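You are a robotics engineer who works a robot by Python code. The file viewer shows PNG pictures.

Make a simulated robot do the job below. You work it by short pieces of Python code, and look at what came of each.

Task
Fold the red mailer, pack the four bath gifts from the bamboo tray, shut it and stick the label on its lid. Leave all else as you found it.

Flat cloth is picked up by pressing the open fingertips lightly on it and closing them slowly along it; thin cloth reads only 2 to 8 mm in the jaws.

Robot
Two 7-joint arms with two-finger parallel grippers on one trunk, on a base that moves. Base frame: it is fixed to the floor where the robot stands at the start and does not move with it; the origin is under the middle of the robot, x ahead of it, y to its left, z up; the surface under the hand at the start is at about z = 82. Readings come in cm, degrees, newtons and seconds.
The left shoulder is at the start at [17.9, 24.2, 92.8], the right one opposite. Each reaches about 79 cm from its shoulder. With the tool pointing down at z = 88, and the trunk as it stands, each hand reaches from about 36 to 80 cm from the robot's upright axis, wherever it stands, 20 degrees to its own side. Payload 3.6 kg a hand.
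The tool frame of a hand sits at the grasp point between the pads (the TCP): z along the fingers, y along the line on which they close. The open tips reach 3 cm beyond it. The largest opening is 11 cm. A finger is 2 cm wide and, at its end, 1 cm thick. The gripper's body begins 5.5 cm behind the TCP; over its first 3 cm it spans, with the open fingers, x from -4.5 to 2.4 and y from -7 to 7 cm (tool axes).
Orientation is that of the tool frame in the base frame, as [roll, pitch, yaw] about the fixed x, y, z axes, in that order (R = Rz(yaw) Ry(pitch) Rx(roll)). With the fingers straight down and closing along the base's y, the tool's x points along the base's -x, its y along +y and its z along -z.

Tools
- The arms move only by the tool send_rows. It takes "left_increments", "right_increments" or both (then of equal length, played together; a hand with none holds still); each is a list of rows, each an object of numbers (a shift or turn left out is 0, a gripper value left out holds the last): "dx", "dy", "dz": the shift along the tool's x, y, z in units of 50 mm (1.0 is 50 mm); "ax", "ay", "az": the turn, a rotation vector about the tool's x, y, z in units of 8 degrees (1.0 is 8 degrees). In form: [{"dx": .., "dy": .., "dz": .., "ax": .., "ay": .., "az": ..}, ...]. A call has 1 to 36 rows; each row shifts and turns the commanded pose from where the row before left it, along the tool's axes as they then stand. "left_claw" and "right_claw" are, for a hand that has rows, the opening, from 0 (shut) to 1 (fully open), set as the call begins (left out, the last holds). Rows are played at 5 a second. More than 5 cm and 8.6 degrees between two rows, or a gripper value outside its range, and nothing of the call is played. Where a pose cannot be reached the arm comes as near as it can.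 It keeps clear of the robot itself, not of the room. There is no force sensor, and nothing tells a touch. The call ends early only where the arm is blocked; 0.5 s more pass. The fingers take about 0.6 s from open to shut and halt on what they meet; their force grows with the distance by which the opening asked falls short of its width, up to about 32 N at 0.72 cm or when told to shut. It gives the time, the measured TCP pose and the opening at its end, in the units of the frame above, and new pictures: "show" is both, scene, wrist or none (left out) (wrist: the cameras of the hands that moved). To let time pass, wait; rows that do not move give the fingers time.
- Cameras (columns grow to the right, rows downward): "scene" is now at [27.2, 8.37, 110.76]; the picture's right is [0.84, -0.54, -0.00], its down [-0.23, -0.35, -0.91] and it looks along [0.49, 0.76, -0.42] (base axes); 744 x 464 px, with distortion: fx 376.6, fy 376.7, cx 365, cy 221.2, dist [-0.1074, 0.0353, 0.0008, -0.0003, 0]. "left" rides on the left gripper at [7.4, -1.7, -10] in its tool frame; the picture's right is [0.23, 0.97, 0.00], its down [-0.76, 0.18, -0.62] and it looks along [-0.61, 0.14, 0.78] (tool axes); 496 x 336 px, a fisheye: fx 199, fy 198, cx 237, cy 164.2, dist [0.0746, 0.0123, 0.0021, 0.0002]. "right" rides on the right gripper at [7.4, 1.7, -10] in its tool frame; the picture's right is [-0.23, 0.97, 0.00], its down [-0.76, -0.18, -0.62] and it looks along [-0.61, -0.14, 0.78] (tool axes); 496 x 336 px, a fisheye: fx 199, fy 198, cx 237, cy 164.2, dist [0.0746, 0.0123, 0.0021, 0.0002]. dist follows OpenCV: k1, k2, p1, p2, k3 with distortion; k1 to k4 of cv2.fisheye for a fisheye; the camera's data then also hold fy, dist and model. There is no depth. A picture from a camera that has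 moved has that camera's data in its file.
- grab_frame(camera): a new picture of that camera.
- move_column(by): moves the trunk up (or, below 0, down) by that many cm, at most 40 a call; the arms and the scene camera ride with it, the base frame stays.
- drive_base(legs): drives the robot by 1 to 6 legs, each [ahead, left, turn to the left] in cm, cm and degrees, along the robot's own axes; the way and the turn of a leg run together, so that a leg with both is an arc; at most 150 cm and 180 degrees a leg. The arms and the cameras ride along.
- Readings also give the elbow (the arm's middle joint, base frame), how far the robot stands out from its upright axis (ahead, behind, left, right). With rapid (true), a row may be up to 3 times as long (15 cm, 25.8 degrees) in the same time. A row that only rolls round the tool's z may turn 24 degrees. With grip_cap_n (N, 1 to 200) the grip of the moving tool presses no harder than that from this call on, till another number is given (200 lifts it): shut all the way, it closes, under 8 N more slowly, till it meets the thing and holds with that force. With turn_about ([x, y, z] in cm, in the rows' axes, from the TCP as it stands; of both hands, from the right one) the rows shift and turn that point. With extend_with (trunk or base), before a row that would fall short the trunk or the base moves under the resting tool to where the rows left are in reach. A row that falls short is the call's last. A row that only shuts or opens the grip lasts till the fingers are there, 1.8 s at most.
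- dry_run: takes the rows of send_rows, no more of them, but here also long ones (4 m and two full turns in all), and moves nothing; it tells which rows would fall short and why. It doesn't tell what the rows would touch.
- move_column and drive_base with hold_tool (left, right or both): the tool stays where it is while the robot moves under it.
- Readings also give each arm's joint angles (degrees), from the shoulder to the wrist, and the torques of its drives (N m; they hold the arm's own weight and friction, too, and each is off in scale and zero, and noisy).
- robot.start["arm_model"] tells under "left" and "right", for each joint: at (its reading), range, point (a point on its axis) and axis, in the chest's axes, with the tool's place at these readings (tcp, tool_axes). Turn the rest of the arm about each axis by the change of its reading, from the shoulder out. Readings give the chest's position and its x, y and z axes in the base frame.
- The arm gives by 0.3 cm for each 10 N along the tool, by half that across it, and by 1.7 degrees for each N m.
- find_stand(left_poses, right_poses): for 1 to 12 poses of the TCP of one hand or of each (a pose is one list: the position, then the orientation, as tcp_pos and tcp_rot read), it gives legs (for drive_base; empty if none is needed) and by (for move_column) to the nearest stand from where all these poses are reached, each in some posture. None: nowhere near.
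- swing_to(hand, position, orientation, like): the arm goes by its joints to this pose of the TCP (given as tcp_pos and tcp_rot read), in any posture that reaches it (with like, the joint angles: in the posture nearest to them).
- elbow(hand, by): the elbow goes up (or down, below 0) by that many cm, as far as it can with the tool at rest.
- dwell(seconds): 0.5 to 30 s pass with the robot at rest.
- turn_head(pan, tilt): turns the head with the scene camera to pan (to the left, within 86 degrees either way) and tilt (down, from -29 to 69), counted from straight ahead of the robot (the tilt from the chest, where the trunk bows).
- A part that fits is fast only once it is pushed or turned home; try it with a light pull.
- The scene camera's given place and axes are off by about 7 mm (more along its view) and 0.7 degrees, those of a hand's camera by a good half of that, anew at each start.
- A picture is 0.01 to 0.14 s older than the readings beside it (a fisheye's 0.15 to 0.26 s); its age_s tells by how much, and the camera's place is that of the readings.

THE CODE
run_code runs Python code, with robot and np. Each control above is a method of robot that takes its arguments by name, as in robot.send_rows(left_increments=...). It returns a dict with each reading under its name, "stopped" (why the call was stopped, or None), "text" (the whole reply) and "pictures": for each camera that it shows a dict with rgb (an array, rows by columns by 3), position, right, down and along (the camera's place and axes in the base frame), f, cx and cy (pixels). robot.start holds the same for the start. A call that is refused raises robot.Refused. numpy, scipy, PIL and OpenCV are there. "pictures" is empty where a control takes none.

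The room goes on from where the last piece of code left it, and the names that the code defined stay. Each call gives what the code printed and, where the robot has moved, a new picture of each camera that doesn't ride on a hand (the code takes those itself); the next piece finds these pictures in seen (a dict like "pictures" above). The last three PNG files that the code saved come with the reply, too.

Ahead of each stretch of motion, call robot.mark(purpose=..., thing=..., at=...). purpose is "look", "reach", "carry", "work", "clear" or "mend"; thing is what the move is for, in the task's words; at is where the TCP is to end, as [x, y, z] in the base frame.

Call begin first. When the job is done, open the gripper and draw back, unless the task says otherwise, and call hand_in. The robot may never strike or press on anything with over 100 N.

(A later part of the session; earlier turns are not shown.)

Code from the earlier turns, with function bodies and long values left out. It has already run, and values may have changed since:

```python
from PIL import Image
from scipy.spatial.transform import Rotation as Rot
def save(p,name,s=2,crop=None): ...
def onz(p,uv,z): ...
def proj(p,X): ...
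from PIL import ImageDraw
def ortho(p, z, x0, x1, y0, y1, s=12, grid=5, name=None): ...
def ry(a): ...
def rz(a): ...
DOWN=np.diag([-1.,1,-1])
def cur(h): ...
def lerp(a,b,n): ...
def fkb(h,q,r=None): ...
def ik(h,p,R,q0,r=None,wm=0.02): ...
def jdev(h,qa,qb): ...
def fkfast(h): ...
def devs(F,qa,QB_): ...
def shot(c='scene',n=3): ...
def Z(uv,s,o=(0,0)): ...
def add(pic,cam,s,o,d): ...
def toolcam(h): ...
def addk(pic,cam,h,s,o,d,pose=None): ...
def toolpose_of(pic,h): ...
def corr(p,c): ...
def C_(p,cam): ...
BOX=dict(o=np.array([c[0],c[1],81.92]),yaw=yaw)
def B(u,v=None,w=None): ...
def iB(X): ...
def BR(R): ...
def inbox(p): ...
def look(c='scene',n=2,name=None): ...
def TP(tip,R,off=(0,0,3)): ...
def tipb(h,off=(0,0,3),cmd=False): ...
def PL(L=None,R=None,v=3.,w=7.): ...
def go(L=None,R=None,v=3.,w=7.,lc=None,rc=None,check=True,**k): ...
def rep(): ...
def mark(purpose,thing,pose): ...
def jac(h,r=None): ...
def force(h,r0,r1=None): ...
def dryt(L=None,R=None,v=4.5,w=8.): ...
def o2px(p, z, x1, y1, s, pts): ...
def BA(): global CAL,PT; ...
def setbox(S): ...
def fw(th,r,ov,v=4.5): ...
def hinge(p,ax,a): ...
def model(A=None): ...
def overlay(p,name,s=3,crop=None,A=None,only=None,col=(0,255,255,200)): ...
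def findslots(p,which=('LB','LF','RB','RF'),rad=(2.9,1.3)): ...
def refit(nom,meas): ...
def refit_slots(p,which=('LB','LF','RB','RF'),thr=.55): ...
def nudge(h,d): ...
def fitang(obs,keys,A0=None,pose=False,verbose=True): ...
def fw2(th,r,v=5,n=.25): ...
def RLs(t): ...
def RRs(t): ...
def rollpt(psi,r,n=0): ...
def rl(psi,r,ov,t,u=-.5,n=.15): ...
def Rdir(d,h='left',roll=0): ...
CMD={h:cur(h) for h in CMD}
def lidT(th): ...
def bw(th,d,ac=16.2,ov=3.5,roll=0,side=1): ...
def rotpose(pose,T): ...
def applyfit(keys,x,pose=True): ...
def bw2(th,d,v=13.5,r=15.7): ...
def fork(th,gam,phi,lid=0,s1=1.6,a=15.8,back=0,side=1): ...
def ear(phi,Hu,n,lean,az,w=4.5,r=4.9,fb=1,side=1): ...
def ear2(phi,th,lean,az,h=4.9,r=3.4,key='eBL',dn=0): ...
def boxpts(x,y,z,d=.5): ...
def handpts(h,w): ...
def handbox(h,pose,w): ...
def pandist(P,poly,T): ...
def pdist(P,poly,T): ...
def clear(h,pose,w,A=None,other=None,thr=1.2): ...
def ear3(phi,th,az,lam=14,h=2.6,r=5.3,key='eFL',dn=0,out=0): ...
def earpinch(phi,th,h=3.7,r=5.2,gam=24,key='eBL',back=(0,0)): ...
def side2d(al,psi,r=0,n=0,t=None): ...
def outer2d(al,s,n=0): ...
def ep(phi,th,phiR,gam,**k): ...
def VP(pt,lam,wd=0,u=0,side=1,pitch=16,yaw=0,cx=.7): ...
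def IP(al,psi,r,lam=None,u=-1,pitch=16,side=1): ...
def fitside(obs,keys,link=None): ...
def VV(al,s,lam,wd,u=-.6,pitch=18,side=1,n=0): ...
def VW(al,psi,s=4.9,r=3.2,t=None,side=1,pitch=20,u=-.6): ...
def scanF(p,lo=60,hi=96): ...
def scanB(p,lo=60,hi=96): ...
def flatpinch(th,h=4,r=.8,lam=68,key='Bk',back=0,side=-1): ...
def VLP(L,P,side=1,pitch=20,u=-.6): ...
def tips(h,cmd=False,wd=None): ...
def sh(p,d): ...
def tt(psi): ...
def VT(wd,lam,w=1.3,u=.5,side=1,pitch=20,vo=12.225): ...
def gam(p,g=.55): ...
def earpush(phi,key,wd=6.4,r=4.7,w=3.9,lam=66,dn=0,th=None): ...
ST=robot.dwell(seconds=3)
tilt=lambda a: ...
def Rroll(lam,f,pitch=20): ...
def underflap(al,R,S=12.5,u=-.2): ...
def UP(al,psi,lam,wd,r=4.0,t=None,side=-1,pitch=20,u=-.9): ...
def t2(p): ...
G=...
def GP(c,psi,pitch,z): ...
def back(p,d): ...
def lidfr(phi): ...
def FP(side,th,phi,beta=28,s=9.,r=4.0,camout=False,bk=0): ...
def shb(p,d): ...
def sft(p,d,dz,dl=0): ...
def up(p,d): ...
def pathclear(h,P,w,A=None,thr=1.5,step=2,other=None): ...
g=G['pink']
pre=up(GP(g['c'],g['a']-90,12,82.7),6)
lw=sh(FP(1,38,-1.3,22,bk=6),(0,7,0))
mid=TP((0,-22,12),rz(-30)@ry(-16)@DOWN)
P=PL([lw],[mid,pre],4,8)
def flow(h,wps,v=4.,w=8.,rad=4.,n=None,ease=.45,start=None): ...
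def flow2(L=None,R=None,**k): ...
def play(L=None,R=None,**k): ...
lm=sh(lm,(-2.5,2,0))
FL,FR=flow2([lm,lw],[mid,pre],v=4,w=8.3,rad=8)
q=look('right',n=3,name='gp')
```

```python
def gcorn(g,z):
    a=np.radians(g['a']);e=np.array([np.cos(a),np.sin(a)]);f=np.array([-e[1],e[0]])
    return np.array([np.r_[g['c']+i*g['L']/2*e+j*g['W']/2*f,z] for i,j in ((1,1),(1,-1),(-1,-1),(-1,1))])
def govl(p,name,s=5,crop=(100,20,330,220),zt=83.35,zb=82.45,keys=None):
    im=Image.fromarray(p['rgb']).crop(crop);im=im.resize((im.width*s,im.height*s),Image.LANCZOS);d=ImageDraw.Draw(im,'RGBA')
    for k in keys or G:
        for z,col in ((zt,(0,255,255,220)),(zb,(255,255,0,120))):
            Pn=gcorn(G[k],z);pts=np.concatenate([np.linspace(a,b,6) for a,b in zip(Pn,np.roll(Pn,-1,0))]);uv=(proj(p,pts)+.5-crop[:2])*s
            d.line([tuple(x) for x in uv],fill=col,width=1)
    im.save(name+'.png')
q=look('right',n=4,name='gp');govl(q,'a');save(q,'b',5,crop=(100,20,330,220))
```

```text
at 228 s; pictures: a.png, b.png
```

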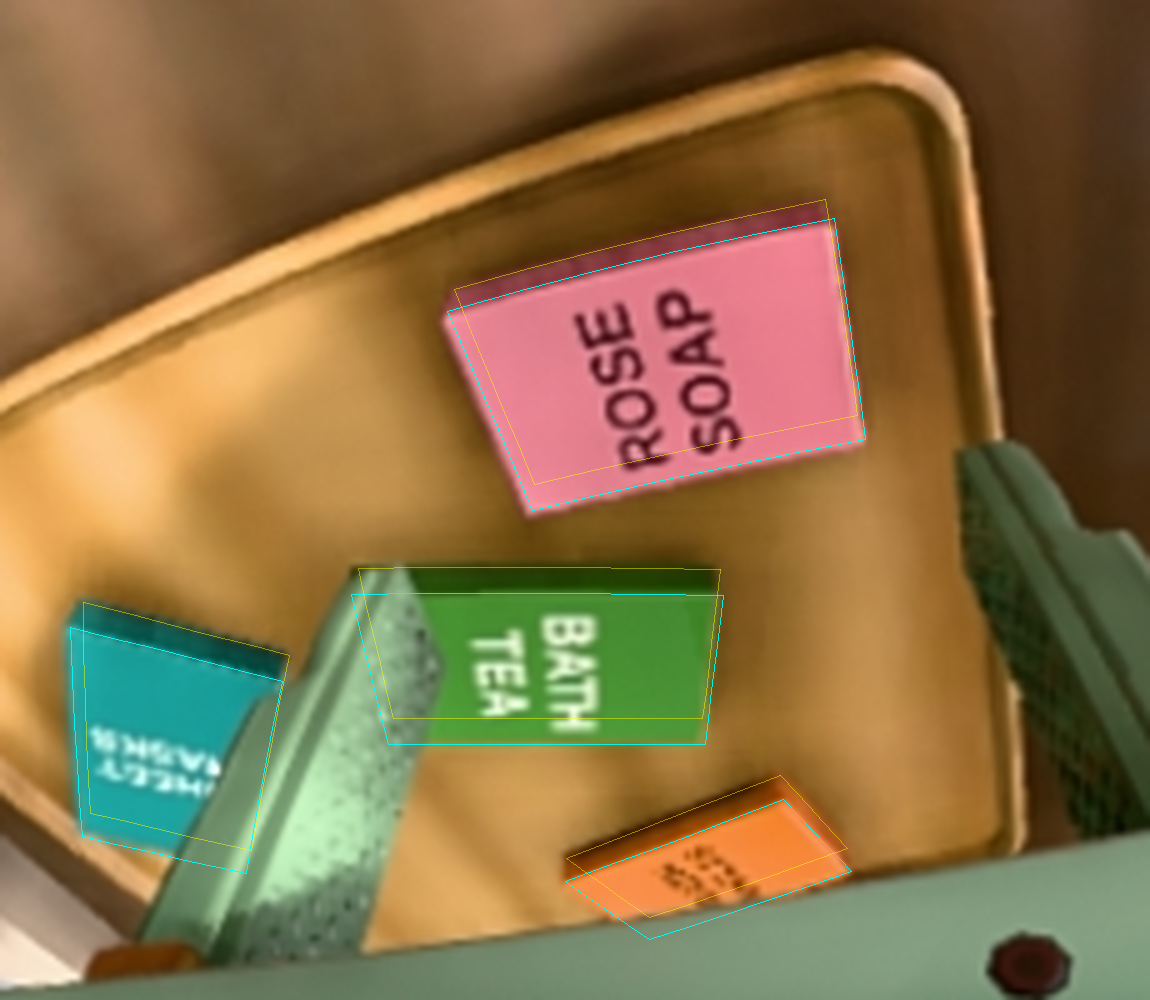

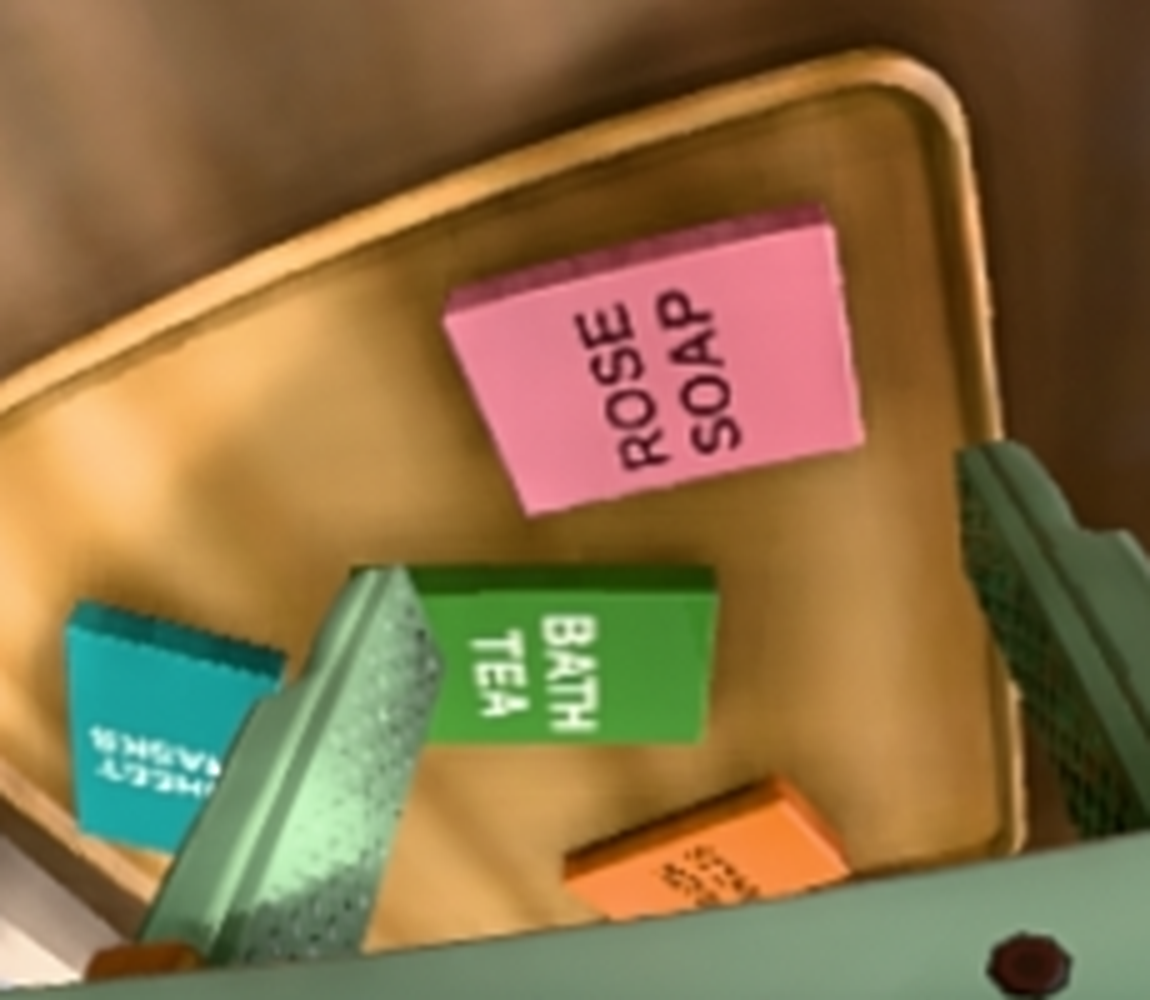

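```python
G['pink']['c']=np.array([68.1,26.6])
def gclose(h='right',cap=15,claw=0):
    global ST
    ST=robot.send_rows(**{h+'_increments':[{}],h+'_claw':claw},grip_cap_n=cap);return ST[h+'_gripper_width']
g=G['pink'];pk=GP(g['c']-[.08,.08],g['a']-90,12,82.74)
mark('reach','rose soap',pk)
play(None,flow('right',[pk],v=2.2),rc=7.75/11)
print('tip z',(cur('right')[0]+cur('right')[1][:,2]*3)[2]-.21)
print('width',gclose())
q=look('right',n=2);save(q,'a',2)
```

```text
left tip [ 4.22 23.09 22.08] err [ 0.11  0.18 -0.17] [-0.3  0.2 -0.6] w 3.0 q [  99   56  -53  100 -127  128  -55] tq [ 8.9   0.23  9.39 -1.23  0.09 -0.22  0.14]
  right tip [ 14.42 -38.01   0.58] err [-0.06  0.06 -0.17] [-0.   0.  -0.3] w 7.76 q [ 101   44  -94   79 -136  109  -93] tq [15.01  1.33  6.48 -0.77 -0.23 -0.1   0.17]
tip z 82.56555719779858
width 6.92
at 230 s; pictures: scene, a.png
```

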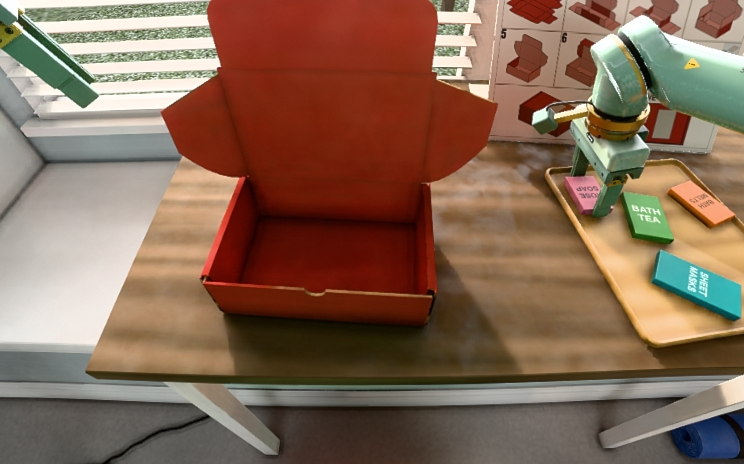

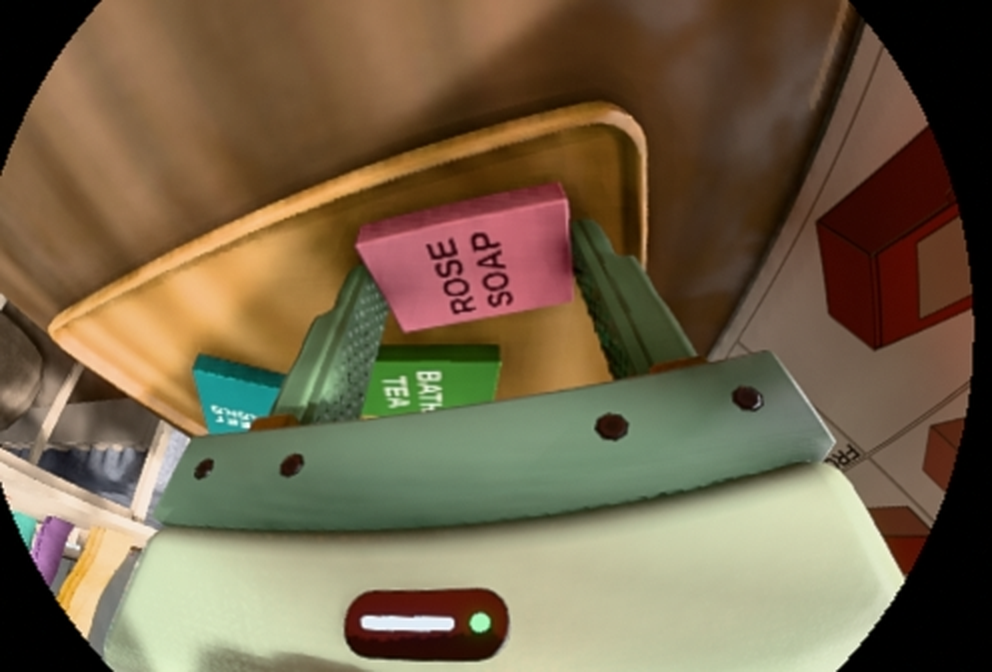

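```python
def carry(u,v,psi=0,pitch=12,z=82.42,w=7.):
    pl=GP(B(u,v,0)[:2],psi+BOX['yaw'],pitch,z);c=CMD['right']
    a=up(c,8.);b=up(pl,12.5)
    m=lerp(c,pl,10)[6];m=(m[0],m[1]);mb=iB(m[0]);m=(B(min(mb[0],min(u,1.5)+1),mb[1],iB(b[0])[2]),m[1])
    F=flow('right',[a,m,b,up(pl,2.)],v=4.2,w=8,rad=[4,8,3.5],ease=.6)
    F+=flow('right',[pl],v=.9,start=F[-1],ease=1)
    pathclear('right',F,w,thr=1.,step=1,other=(CMD['left'],3))
    return F,pl
F,pl=carry(-2.4,-5.2)
print(len(F),[iB(p[0]+p[1][:,2]*3).round(1).tolist() for p in F])
```

```text
right 3 [  9.7 -30.9  10.1] cam-dR:0.78
    right 5 [  5.5 -24.6  11.2] body-dR:-0.02
    right 6 [  3.4 -21.4  11.8] f+-dR:0.91 body-dR:0.65
    right 16 [-2.4 -5.2  1.1] f+-base:0.76 f--base:0.76
    right 17 [-2.4 -5.2  0.4] f+-base:0.09 f+-table:0.47 f--base:0.09 f--table:0.47 body-eFR:0.86 body-sR:0.59 body-tR:0.47 body-iR:0.52
    right 17 [-2.4 -5.2  0.4] f+-base:0.09 f+-table:0.47 f--base:0.09 f--table:0.47 body-eFR:0.86 body-sR:0.59 body-tR:0.47 body-iR:0.52
18 [[14.5, -38.1, 4.1], [13.9, -37.1, 8.1], [11.8, -34.1, 9.5], [9.7, -30.9, 10.1], [7.6, -27.8, 10.6], [5.5, -24.6, 11.2], [3.4, -21.4, 11.8], [1.4, -18.2, 12.3], [-0.1, -15.0, 12.7], [-1.3, -11.8, 12.9], [-1.9, -8.6, 12.9], [-2.3, -5.6, 11.3], [-2.4, -5.2, 7.1], [-2.4, -5.2, 4.2], [-2.4, -5.2, 2.4], [-2.4, -5.2, 1.8], [-2.4, -5.2, 1.1], [-2.4, -5.2, 0.4]]
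at 230 s; pictures: none, as the robot has not moved
```

```python
def carry(u,v,psi=0,pitch=12,z=82.42,w=7.,mu=-1.5,mv=-25,t=.6):
    pl=GP(B(u,v,0)[:2],psi+BOX['yaw'],pitch,z);c=CMD['right']
    a=up(c,7.);b=up(pl,12.)
    m=(B(mu,mv,iB(b[0])[2]),lerp(c,pl,100)[int(t*100)-1][1])
    F=flow('right',[a,m,b,up(pl,2.)],v=4.2,w=8,rad=[4,8,3.],ease=.6)
    F+=flow('right',[pl],v=.9,start=F[-1],ease=1)
    pathclear('right',F[:-2],w,thr=1.5,step=1,other=(CMD['left'],3))
    return F,pl
F,pl=carry(-2.4,-5.2)
print(len(F),[iB(p[0]+p[1][:,2]*3).round(1).tolist() for p in F]);print(dryt(None,F,4.95,8.55))
```

```text
right 14 [-2.4 -5.2  4.1] f--tR:1.26 f--iR:1.26
    right 15 [-2.4 -5.2  2.4] f--tR:1.17 f--iR:1.17
    right 16 [-2.4 -5.2  1.8] f+-base:1.43 f--base:1.43 f--tR:1.13 f--iR:1.13
    right 16 [-2.4 -5.2  1.8] f+-base:1.43 f--base:1.43 f--tR:1.13 f--iR:1.13
19 [[14.5, -38.1, 3.9], [13.4, -37.2, 7.5], [11.1, -35.3, 8.8], [8.7, -33.4, 9.5], [6.4, -31.4, 10.2], [4.0, -29.4, 10.9], [2.0, -27.1, 11.5], [0.3, -24.3, 12.0], [-1.0, -20.9, 12.3], [-1.6, -16.9, 12.4], [-1.8, -12.8, 12.4], [-2.1, -8.8, 12.4], [-2.4, -5.4, 10.8], [-2.4, -5.2, 6.9], [-2.4, -5.2, 4.1], [-2.4, -5.2, 2.4], [-2.4, -5.2, 1.8], [-2.4, -5.2, 1.1], [-2.4, -5.2, 0.4]]
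(19, 'every row is in reach')
at 230 s; pictures: scene
```

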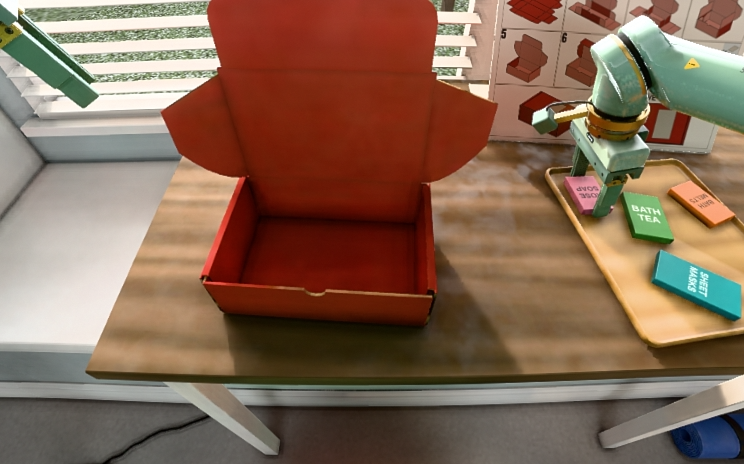

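```python
mark('carry','rose soap into the mailer',pl)
play(None,F)
print('tip z',(cur('right')[0]+cur('right')[1][:,2]*3)[2]-.21)
q=look('right',n=2);save(gam(q),'a',2)
```

```text
left tip [ 4.2  23.08 22.09] err [ 0.09  0.18 -0.16] [-0.3  0.2 -0.6] w 3.0 q [  98   56  -53  100 -127  128  -55] tq [ 8.78  0.37  9.49 -1.2   0.09 -0.25  0.13]
  right tip [-2.42 -5.13  0.53] err [-0.03  0.07  0.1 ] [-0.  -0.1 -0.2] w 6.92 q [ 102   14  -98  111 -138  103 -110] tq [11.35  0.1   5.41  0.01  0.14 -0.11  0.18]
tip z 82.51665028972418
at 235 s; pictures: scene, a.png
```

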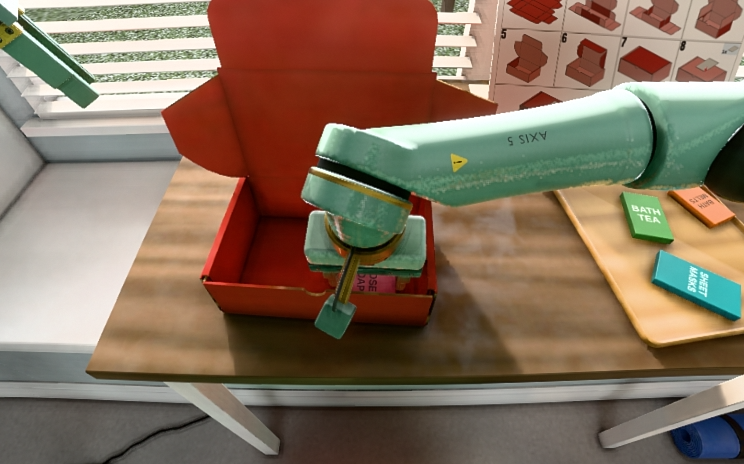

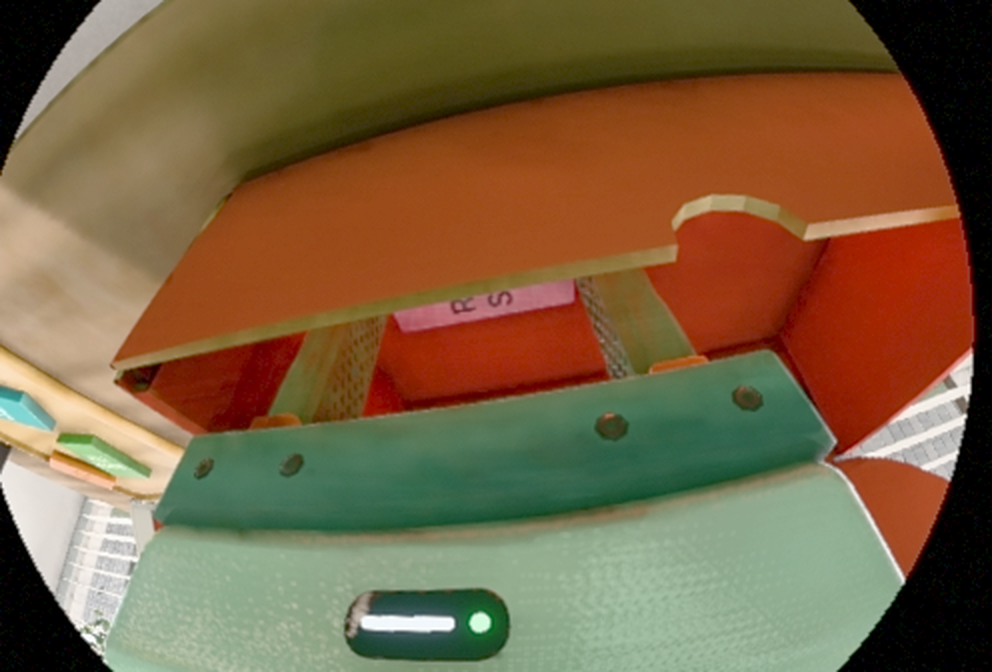

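```python
def gopen(wd,h='right'):
    global ST
    ST=robot.send_rows(**{h+'_increments':[{}],h+'_claw':wd/11});return ST[h+'_gripper_width']
go(None,[up(CMD['right'],-.2)],v=1)
mark('clear','rose soap',up(CMD['right'],11))
print(gopen(7.6))
g=G['teal'];pre=up(GP(g['c'],g['a']-180,0,82.7),5)
a=up(CMD['right'],11.5);m=(B(-2,-30,iB(a[0])[2]),lerp(a,pre,10)[6][1])
F=flow('right',[a,m,pre],v=4.2,w=8.3,rad=[3,8])
pathclear('right',F[1:],7.6,thr=1.3,step=1)
print(len(F),dryt(None,F,4.95,8.55))
mark('reach','sheet masks',pre)
play(None,F)
q=look('right',n=3,name='gt');govl(q,'a',keys=['teal','green','orange'])
```

```text
left tip [ 4.18 23.09 22.1 ] err [ 0.07  0.19 -0.15] [-0.3  0.2 -0.6] w 3.0 q [  98   56  -53  100 -127  128  -55] tq [ 8.92  0.07  9.35 -1.13  0.08 -0.24  0.15]
  right tip [-2.43 -5.13  0.52] err [-0.04  0.07  0.29] [ 0.1 -0.2 -0.3] w 6.92 q [ 102   14  -98  111 -138  103 -110] tq [ 9.3   1.52  3.29 -0.08  0.24  0.17  0.18]
7.59
19 (19, 'every row is in reach')
  left tip [ 4.22 23.   22.17] err [ 0.12  0.09 -0.08] [-0.3  0.2 -0.6] w 3.0 q [  99   56  -53  100 -127  128  -55] tq [ 9.42  0.2   9.14 -1.12  0.06 -0.2   0.12]
  right tip [ -0.74 -47.74   5.45] err [ 0.03 -0.02 -0.05] [ 0.2 -0.1 -0.1] w 7.61 q [  96   82  -80  111 -127  112  -63] tq [ 8.01  2.86  6.62 -0.5  -0.17  0.03  0.16]
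at 240 s; pictures: scene, a.png
```

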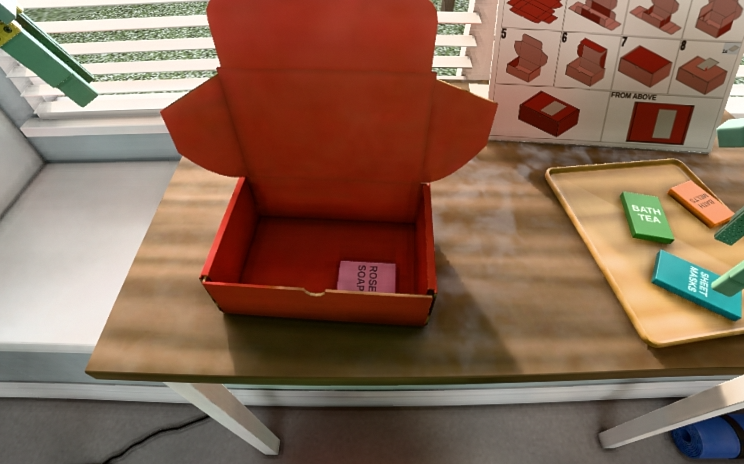

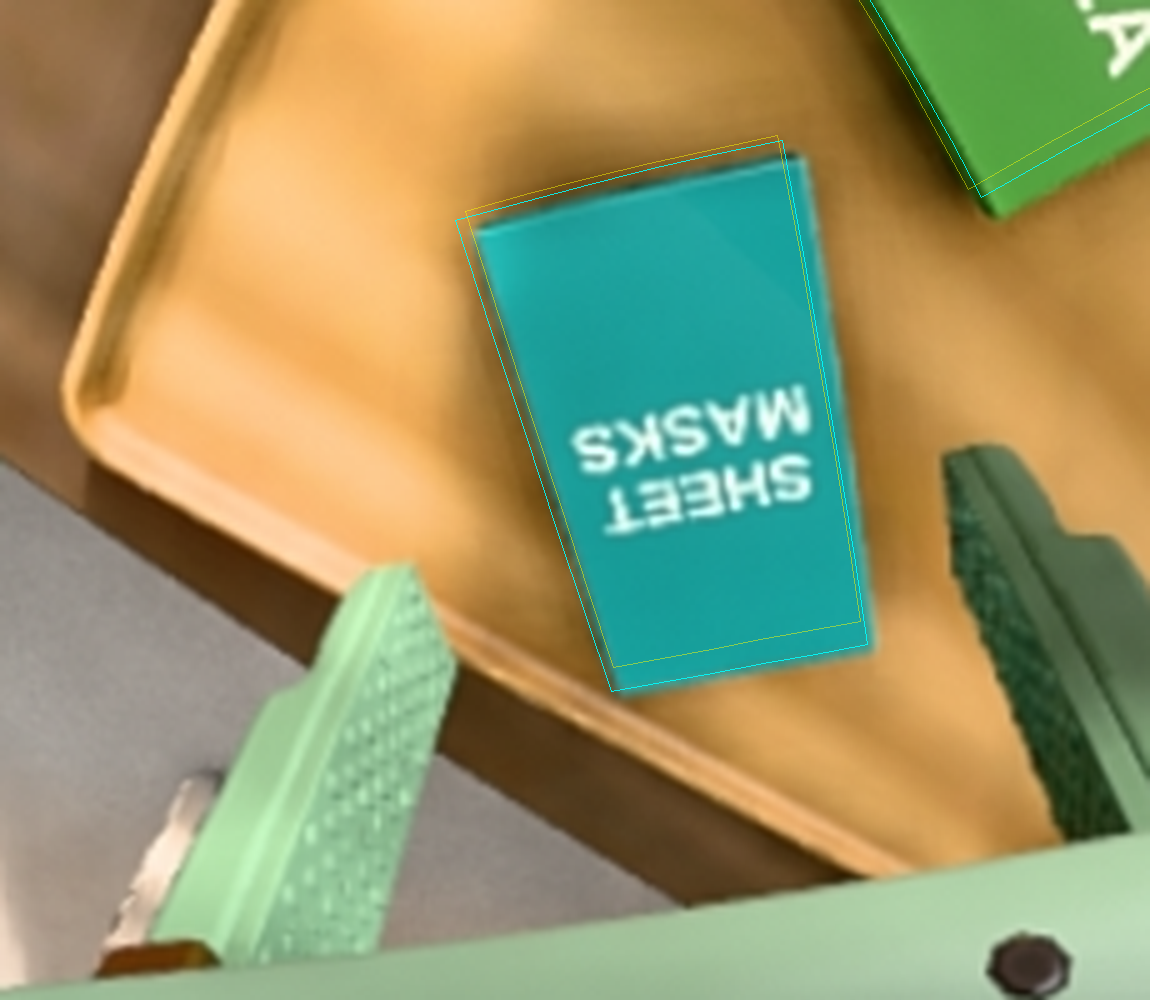

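```python
q=look('right',n=3,name='gt');govl(q,'a',keys=['teal','green','orange'])
def gfit(k,q,pts,s=5,o=(100,20),z=83.35):
    X=np.array([onz(q,Z(p,s,o),z)[0] for p in pts])[:,:2];c=X.mean(0)
    e=[X[1]-X[0]+X[2]-X[3],X[3]-X[0]+X[2]-X[1]];e.sort(key=np.linalg.norm)
    a1=np.degrees(np.arctan2(e[1][1],e[1][0]));a0=np.degrees(np.arctan2(e[0][1],e[0][0]))+90
    f=lambda a:(a-G[k]['a']+90)%180-90+G[k]['a']
    print(k,c.round(2),'was',G[k]['c'],'L W',np.linalg.norm(e[1])/2,np.linalg.norm(e[0])/2,'ang',f(a1),f(a0));return c,(2*f(a1)+f(a0))/3
print(gfit('teal',q,[(474,232),(806,158),(874,651),(618,697)]))
```

```text
teal [51.36 19.2 ] was [51.37 19.52] L W 9.835303691200371 5.504102138006614 ang 48.59931993061907 49.110467988048875
(array([51.36, 19.2 ]), np.float64(48.76970261642901))
at 240 s; pictures: a.png
```

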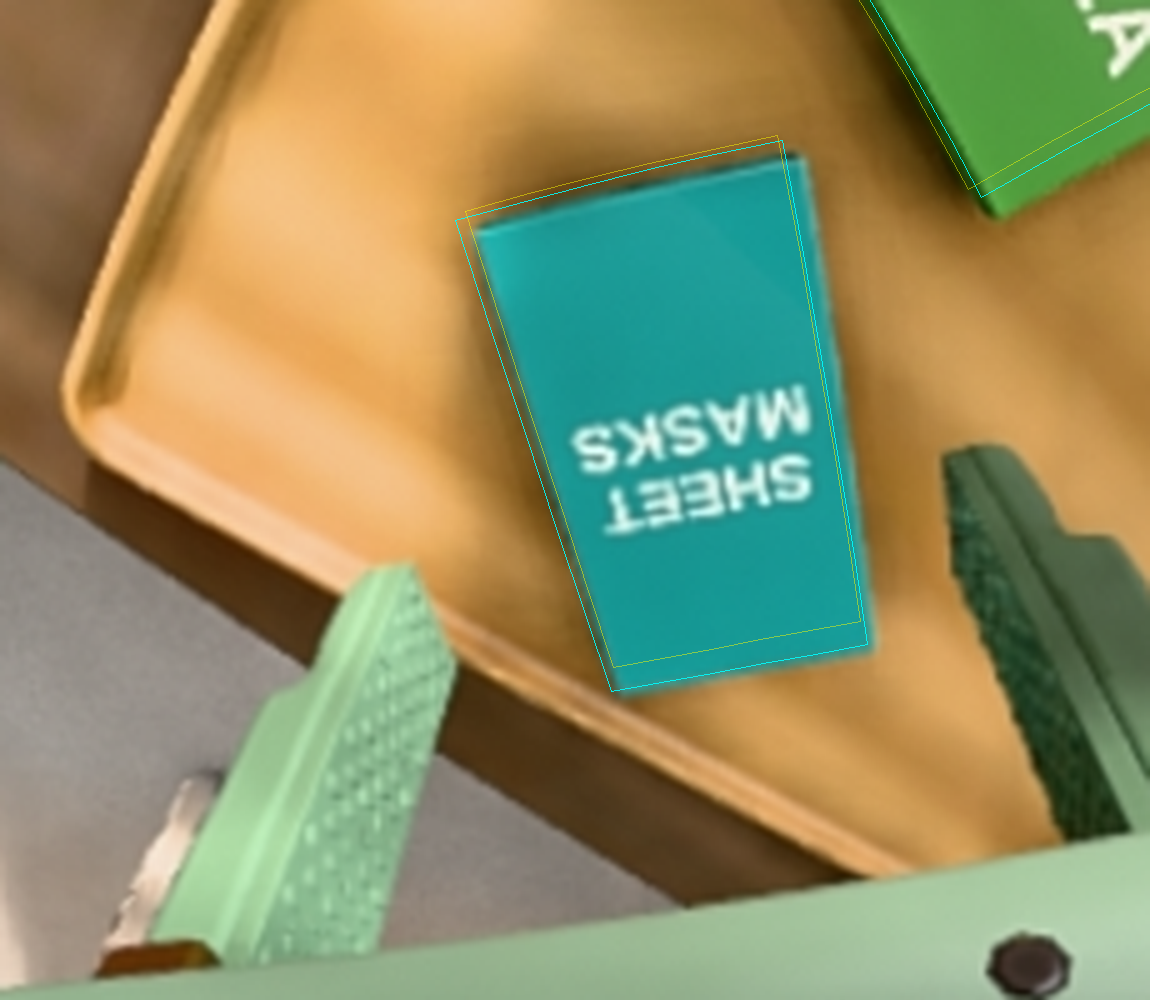

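```python
g=G['teal'];pk=GP(np.array([51.36,19.42]),49.4-180,0,82.70)
mark('reach','sheet masks',pk)
play(None,flow('right',[pk],v=2.2))
print('tip z',(cur('right')[0]+cur('right')[1][:,2]*3)[2])
print('width',gclose())
q=look('right',n=2);save(q,'a',2)
F,pl=carry(-2.2,4.1,psi=-90,pitch=0,z=82.45,w=5.5,mu=-2.5,mv=-25,t=.7)
print(len(F),dryt(None,F,4.95,8.55),clear('right',pl,6.1,other=(CMD['left'],3)))
print([clear('right',p,5.5,other=(CMD['left'],3),thr=0) for p in F[-8:-3]])
```

```text
left tip [ 4.22 22.99 22.17] err [ 0.12  0.08 -0.08] [-0.3  0.2 -0.6] w 3.0 q [  99   56  -53  100 -127  128  -55] tq [ 9.12  0.37  9.5  -1.22  0.1  -0.21  0.13]
  right tip [ -0.92 -47.83   0.34] err [-0.15 -0.01 -0.16] [ 0.  -0.1  0.2] w 7.61 q [  89   81  -82  110 -126  102  -58] tq [ 8.12  4.04  6.76 -0.2  -0.03 -0.12  0.16]
tip z 82.54000913851333
width 5.54
    right 15 [-2.2  4.1  4. ] f--F:1.48
    right 16 [-2.2  4.1  2.2] f--F:1.38
    right 17 [-2.2  4.1  1.6] f+-base:1.46 f--base:1.46 f--F:1.34
    right 17 [-2.2  4.1  1.6] f+-base:1.46 f--base:1.46 f--F:1.34
20 (20, 'every row is in reach') hands 9.3 f+-base:0.12 f+-table:0.50 f--base:0.12 f--F:0.97 f--table:0.50 body-F:1.14
['hands 10.4 ', 'hands 7.3 ', 'hands 7.0 ', 'hands 7.4 ', 'hands 8.1 ']
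at 242 s; pictures: scene, a.png
```

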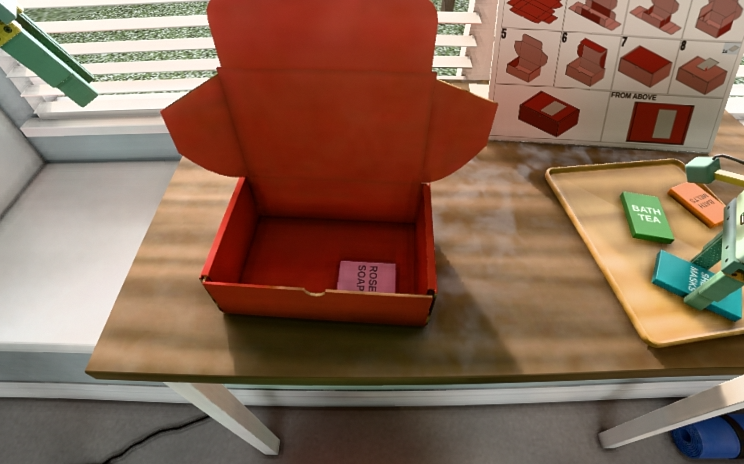

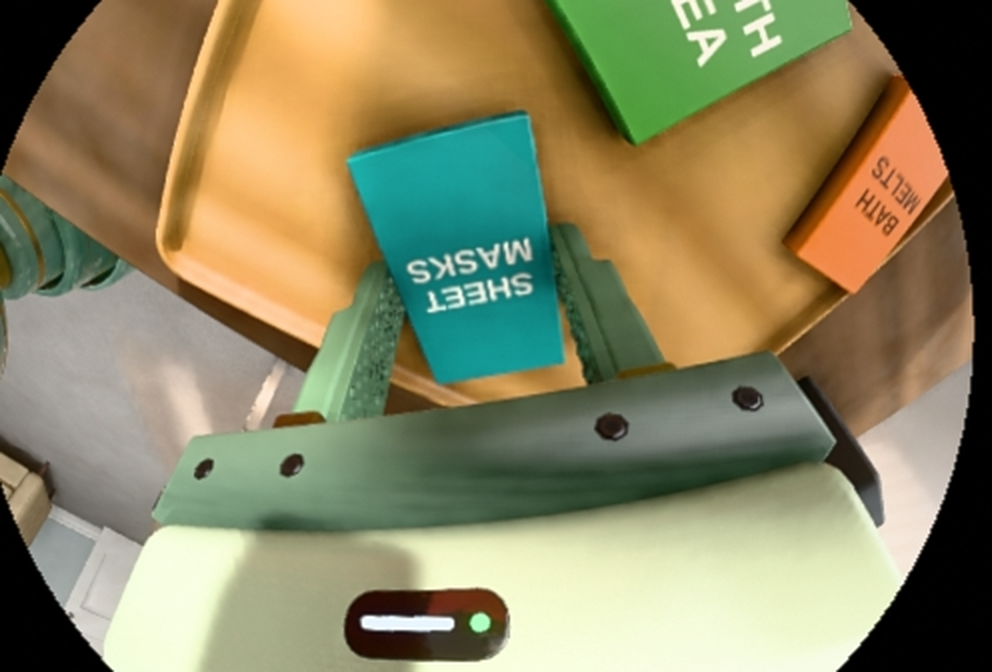

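```python
c,a=gfit('teal',q,[(347,162),(528,113),(564,364),(440,385)],s=2,o=(0,0))
p,R=cur('right');off=R.T@(np.r_[c,83]-p);print('offset in tool',off)
F,pl=carry(-2.2,4.15-off[0],psi=-90,pitch=0,z=82.42,w=5.5,mu=-2.5,mv=-25,t=.7)
mark('carry','sheet masks into the mailer',pl)
r0=dict(ST);play(None,F)
print('tip z',(cur('right')[0]+cur('right')[1][:,2]*3)[2])
q=look('right',n=2);save(gam(q),'a',2)
```

```text
teal [51.39 19.38] was [51.37 19.52] L W 9.944860231982874 5.475583089342954 ang 49.71542016201082 50.00672934521139
offset in tool [0.04 0.17 2.56]
    right 15 [-2.2  4.1  4. ] f--F:1.48
    right 16 [-2.2  4.1  2.2] f--F:1.38
    right 17 [-2.2  4.1  1.6] f+-base:1.43 f--base:1.43 f--F:1.34
    right 17 [-2.2  4.1  1.6] f+-base:1.43 f--base:1.43 f--F:1.34
  left tip [ 4.24 23.02 22.16] err [ 0.14  0.11 -0.09] [-0.3  0.2 -0.5] w 3.0 q [  98   56  -53  100 -127  128  -55] tq [ 8.97  0.41  9.58 -0.87  0.13 -0.22  0.11]
  right tip [-2.05  4.18  0.31] err [0.14 0.05 0.09] [ 0.3 -0.1 -0.4] w 5.52 q [  93   -3  -87   84 -138  113  -38] tq [11.76 -1.45  5.38  0.78  0.04 -0.13  0.23]
tip z 82.51004569245522
at 247 s; pictures: scene, a.png
```

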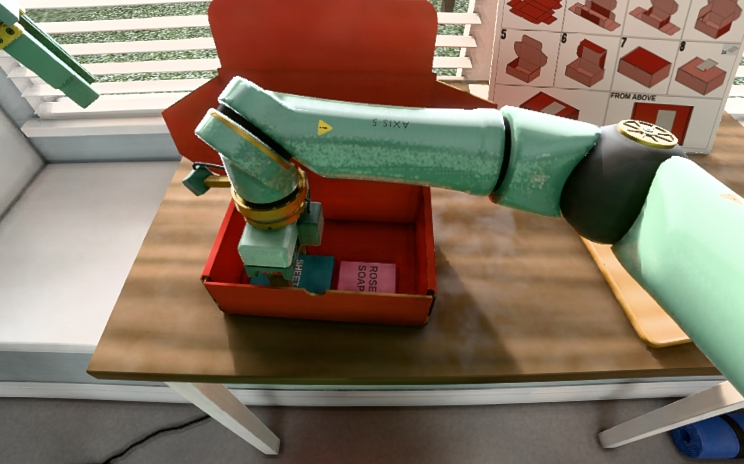

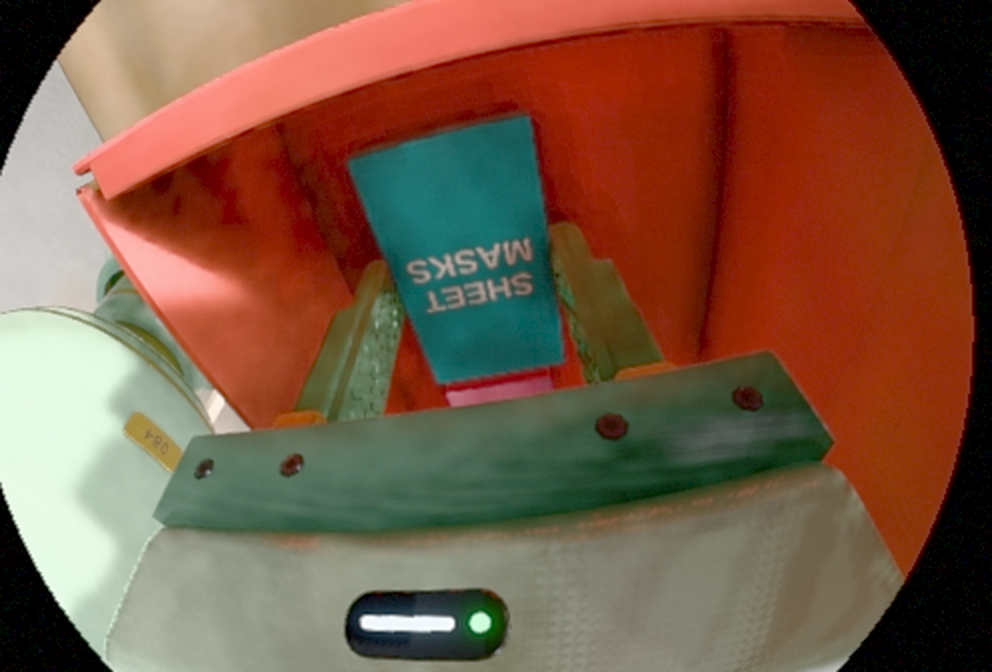

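```python
mark('clear','sheet masks',up(CMD['right'],11))
print(gopen(6.2))
g=G['green'];pre=up(GP(g['c'],g['a']-90,12,82.7),5)
a=up(CMD['right'],11.5);m=(B(-1.5,-25,iB(a[0])[2]),lerp(a,pre,10)[6][1])
F=flow('right',[a,m,pre],v=4.2,w=8.3,rad=[3,8],ease=.3)
pathclear('right',F[1:4],6.2,thr=1.,step=1);pathclear('right',F[4:],9.7,thr=1.5,step=1)
print(len(F),dryt(None,F,4.95,8.55))
play(None,F[:4])
mark('reach','bath tea',pre)
play(None,F[4:],rc=9.7/11)
q=look('right',n=3,name='gg');govl(q,'a',keys=['green','orange'])
```

```text
6.23
17 (17, 'every row is in reach')
  left tip [ 4.24 23.01 22.15] err [ 0.14  0.1  -0.1 ] [-0.3  0.2 -0.6] w 3.0 q [  98   56  -53  100 -127  127  -55] tq [ 9.29  0.29  9.49 -1.09  0.07 -0.2   0.12]
  right tip [-1.88 -0.45 11.57] err [ 0.2   0.14 -0.15] [ 0.1 -0.3 -0. ] w 6.23 q [ 106    4  -82   92 -131  124  -42] tq [14.37  1.54  6.76 -0.75 -0.01 -0.02  0.07]
  left tip [ 4.23 23.   22.16] err [ 0.13  0.09 -0.09] [-0.3  0.2 -0.6] w 3.0 q [  99   56  -53  100 -127  128  -55] tq [ 9.14  0.26  9.54 -1.15  0.13 -0.21  0.12]
  right tip [ 10.57 -45.55   5.57] err [-0.04  0.17 -0.14] [-0.  -0.1  0.2] w 9.72 q [ 110   56  -99   85 -134  116  -88] tq [13.48 -0.26  6.52 -1.26 -0.23 -0.03  0.12]
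at 254 s; pictures: scene, a.png
```

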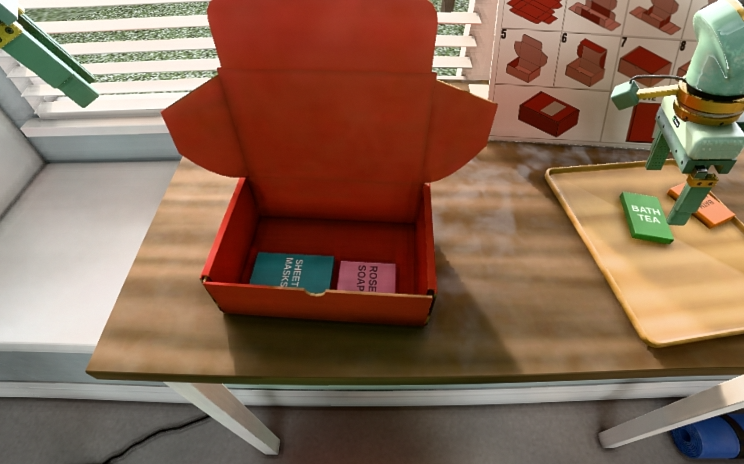

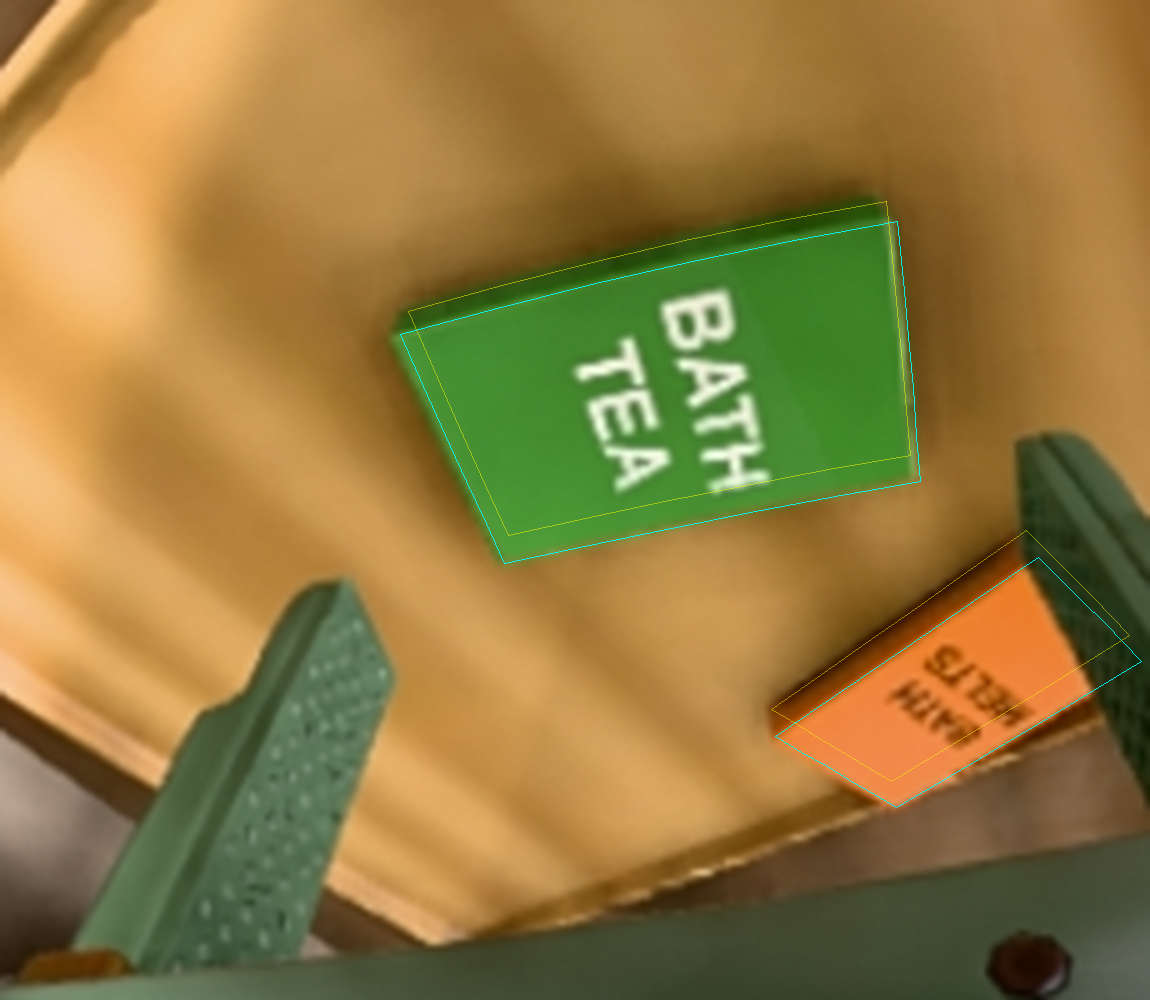

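```python
g=G['green'];pk=GP(np.array([62.87,19.6]),g['a']-90,15,82.72)
mark('reach','bath tea',pk)
play(None,flow('right',[pk],v=2.2))
print('tip z',(cur('right')[0]+cur('right')[1][:,2]*3)[2]-.26)
print('width',gclose())
q=look('right',n=2);govl(q,'a',keys=['green','orange'])
p,R=cur('right');print('tip xy',(p+R[:,2]*3)[:2])
F,pl=carry(3.95,4.7,pitch=15,z=82.42,w=8.4,mu=-1.5,mv=-25,t=.65)
print(len(F),dryt(None,F,4.95,8.55),clear('right',pl,9,other=(CMD['left'],3)))
s=look('scene');ortho(inbox(s),1.1,-10,12,-15,15,s=36,grid=2,name='b')
```

```text
left tip [ 4.24 23.   22.16] err [ 0.14  0.1  -0.09] [-0.3  0.2 -0.6] w 3.0 q [  99   56  -53  100 -127  128  -55] tq [ 8.88  0.45  9.52 -1.04  0.11 -0.21  0.11]
  right tip [ 10.51 -45.71   0.58] err [-0.02  0.02 -0.2 ] [ 0.1  0.3 -0.3] w 9.72 q [ 104   54 -100   84 -136  111  -82] tq [13.69  0.94  6.62 -0.99 -0.25 -0.05  0.14]
tip z 82.52091150256858
width 8.34
tip xy [62.88 19.6 ]
    right 18 [4.  4.7 4.2] f+-tL:1.06 f+-iL:1.06
    right 19 [4.  4.7 2.5] f+-eBL:1.43 f+-tL:0.96 f+-iL:0.96
    right 20 [4.  4.7 1.8] f+-base:1.43 f+-eBL:1.40 f+-tL:0.93 f+-iL:0.93 f--base:1.43 body-lid:1.49
    right 20 [4.  4.7 1.8] f+-base:1.43 f+-eBL:1.40 f+-tL:0.93 f+-iL:0.93 f--base:1.43 body-lid:1.49
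23 (23, 'every row is in reach') hands 11.9 f+-base:0.09 f+-eBL:1.03 f+-sL:1.20 f+-tL:0.55 f+-iL:0.55 f+-table:0.47 f--base:0.09 f--table:0.47 body-sL:0.87 body-tL:0.36 body-iL:0.36
at 256 s; pictures: scene, a.png, b.png
```

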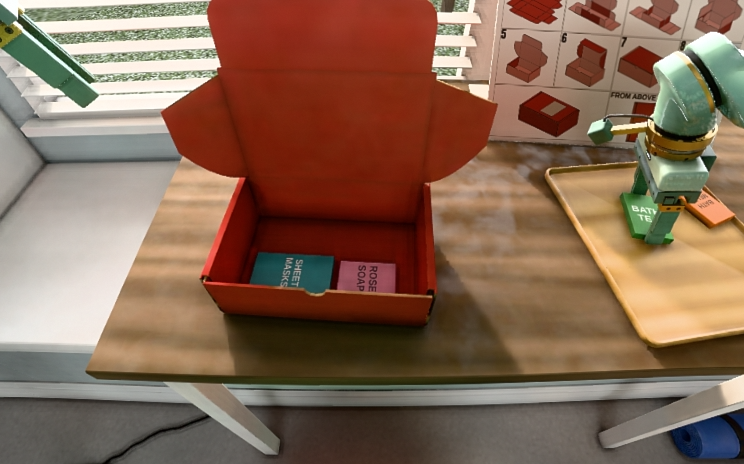

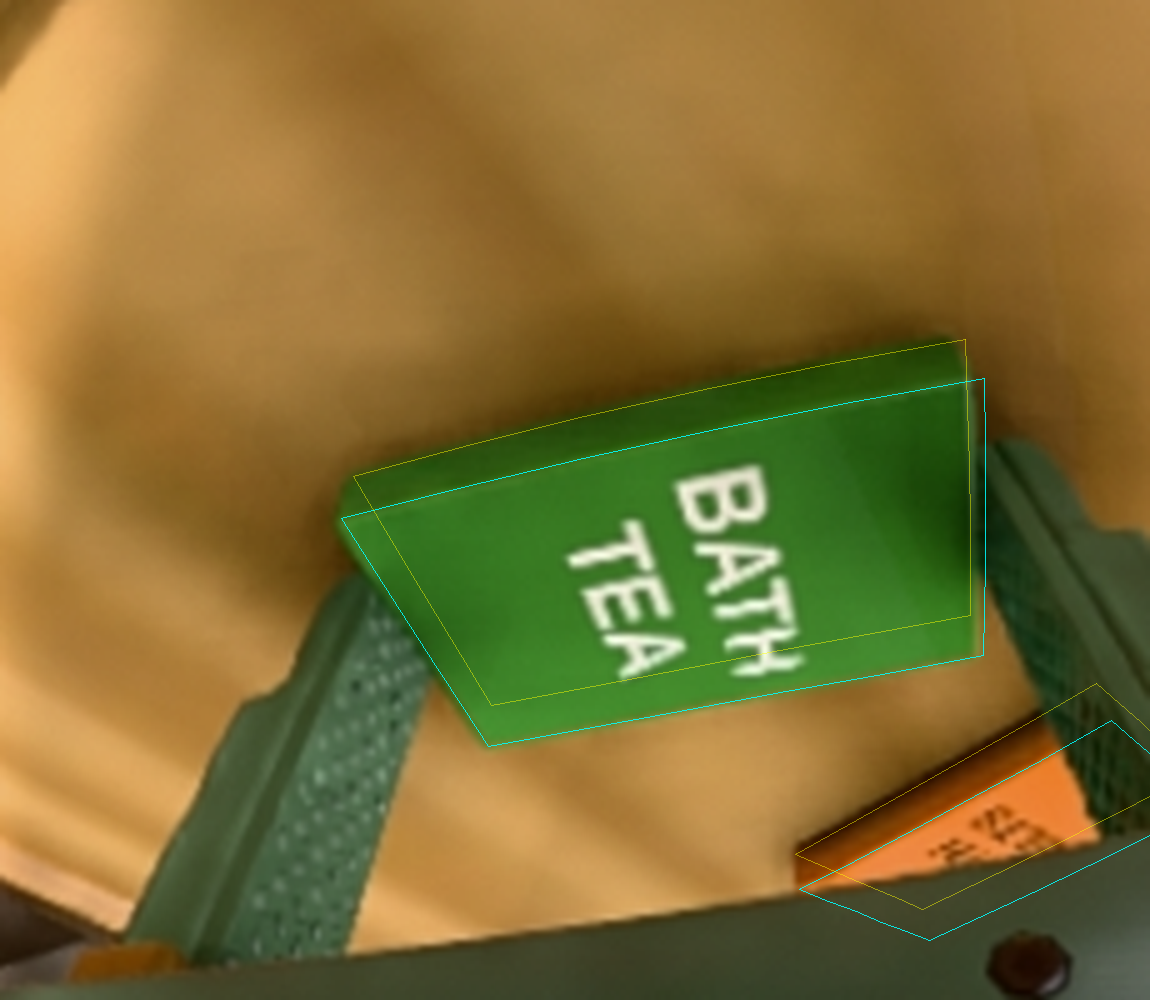

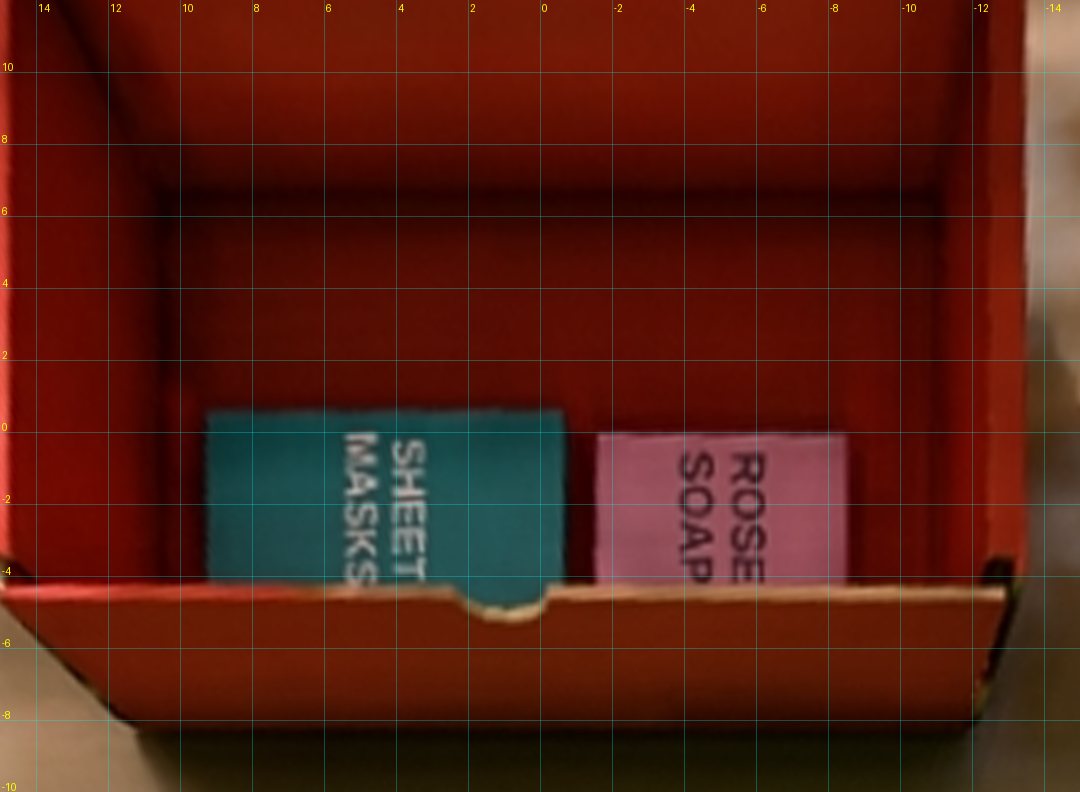

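```python
F,pl=carry(3.9,4.6,pitch=15,z=82.42,w=8.4,mu=-1.5,mv=-25,t=.65)
mark('carry','bath tea into the mailer',pl)
play(None,F)
print('tip z',(cur('right')[0]+cur('right')[1][:,2]*3)[2]-.26)
q=look('right',n=2);save(gam(q),'a',2)
```

```text
right 18 [3.9 4.6 4.2] f+-tL:1.16 f+-iL:1.16
    right 19 [3.9 4.6 2.5] f+-tL:1.06 f+-iL:1.06
    right 20 [3.9 4.6 1.8] f+-base:1.43 f+-tL:1.03 f+-iL:1.03 f--base:1.43
    right 20 [3.9 4.6 1.8] f+-base:1.43 f+-tL:1.03 f+-iL:1.03 f--base:1.43
  left tip [ 4.23 23.03 22.16] err [ 0.12  0.12 -0.09] [-0.3  0.2 -0.5] w 3.0 q [  98   56  -52  100 -128  129  -55] tq [ 9.06  0.26  9.36 -1.11  0.12 -0.23  0.13]
  right tip [3.94 4.71 0.64] err [0.04 0.11 0.16] [ 0.1  0.1 -0.3] w 8.34 q [ 103   -4  -99   81 -134   98 -118] tq [13.56  0.55  5.96 -0.93 -0.24 -0.15  0.17]
tip z 82.5808761776597
at 261 s; pictures: scene, a.png
```

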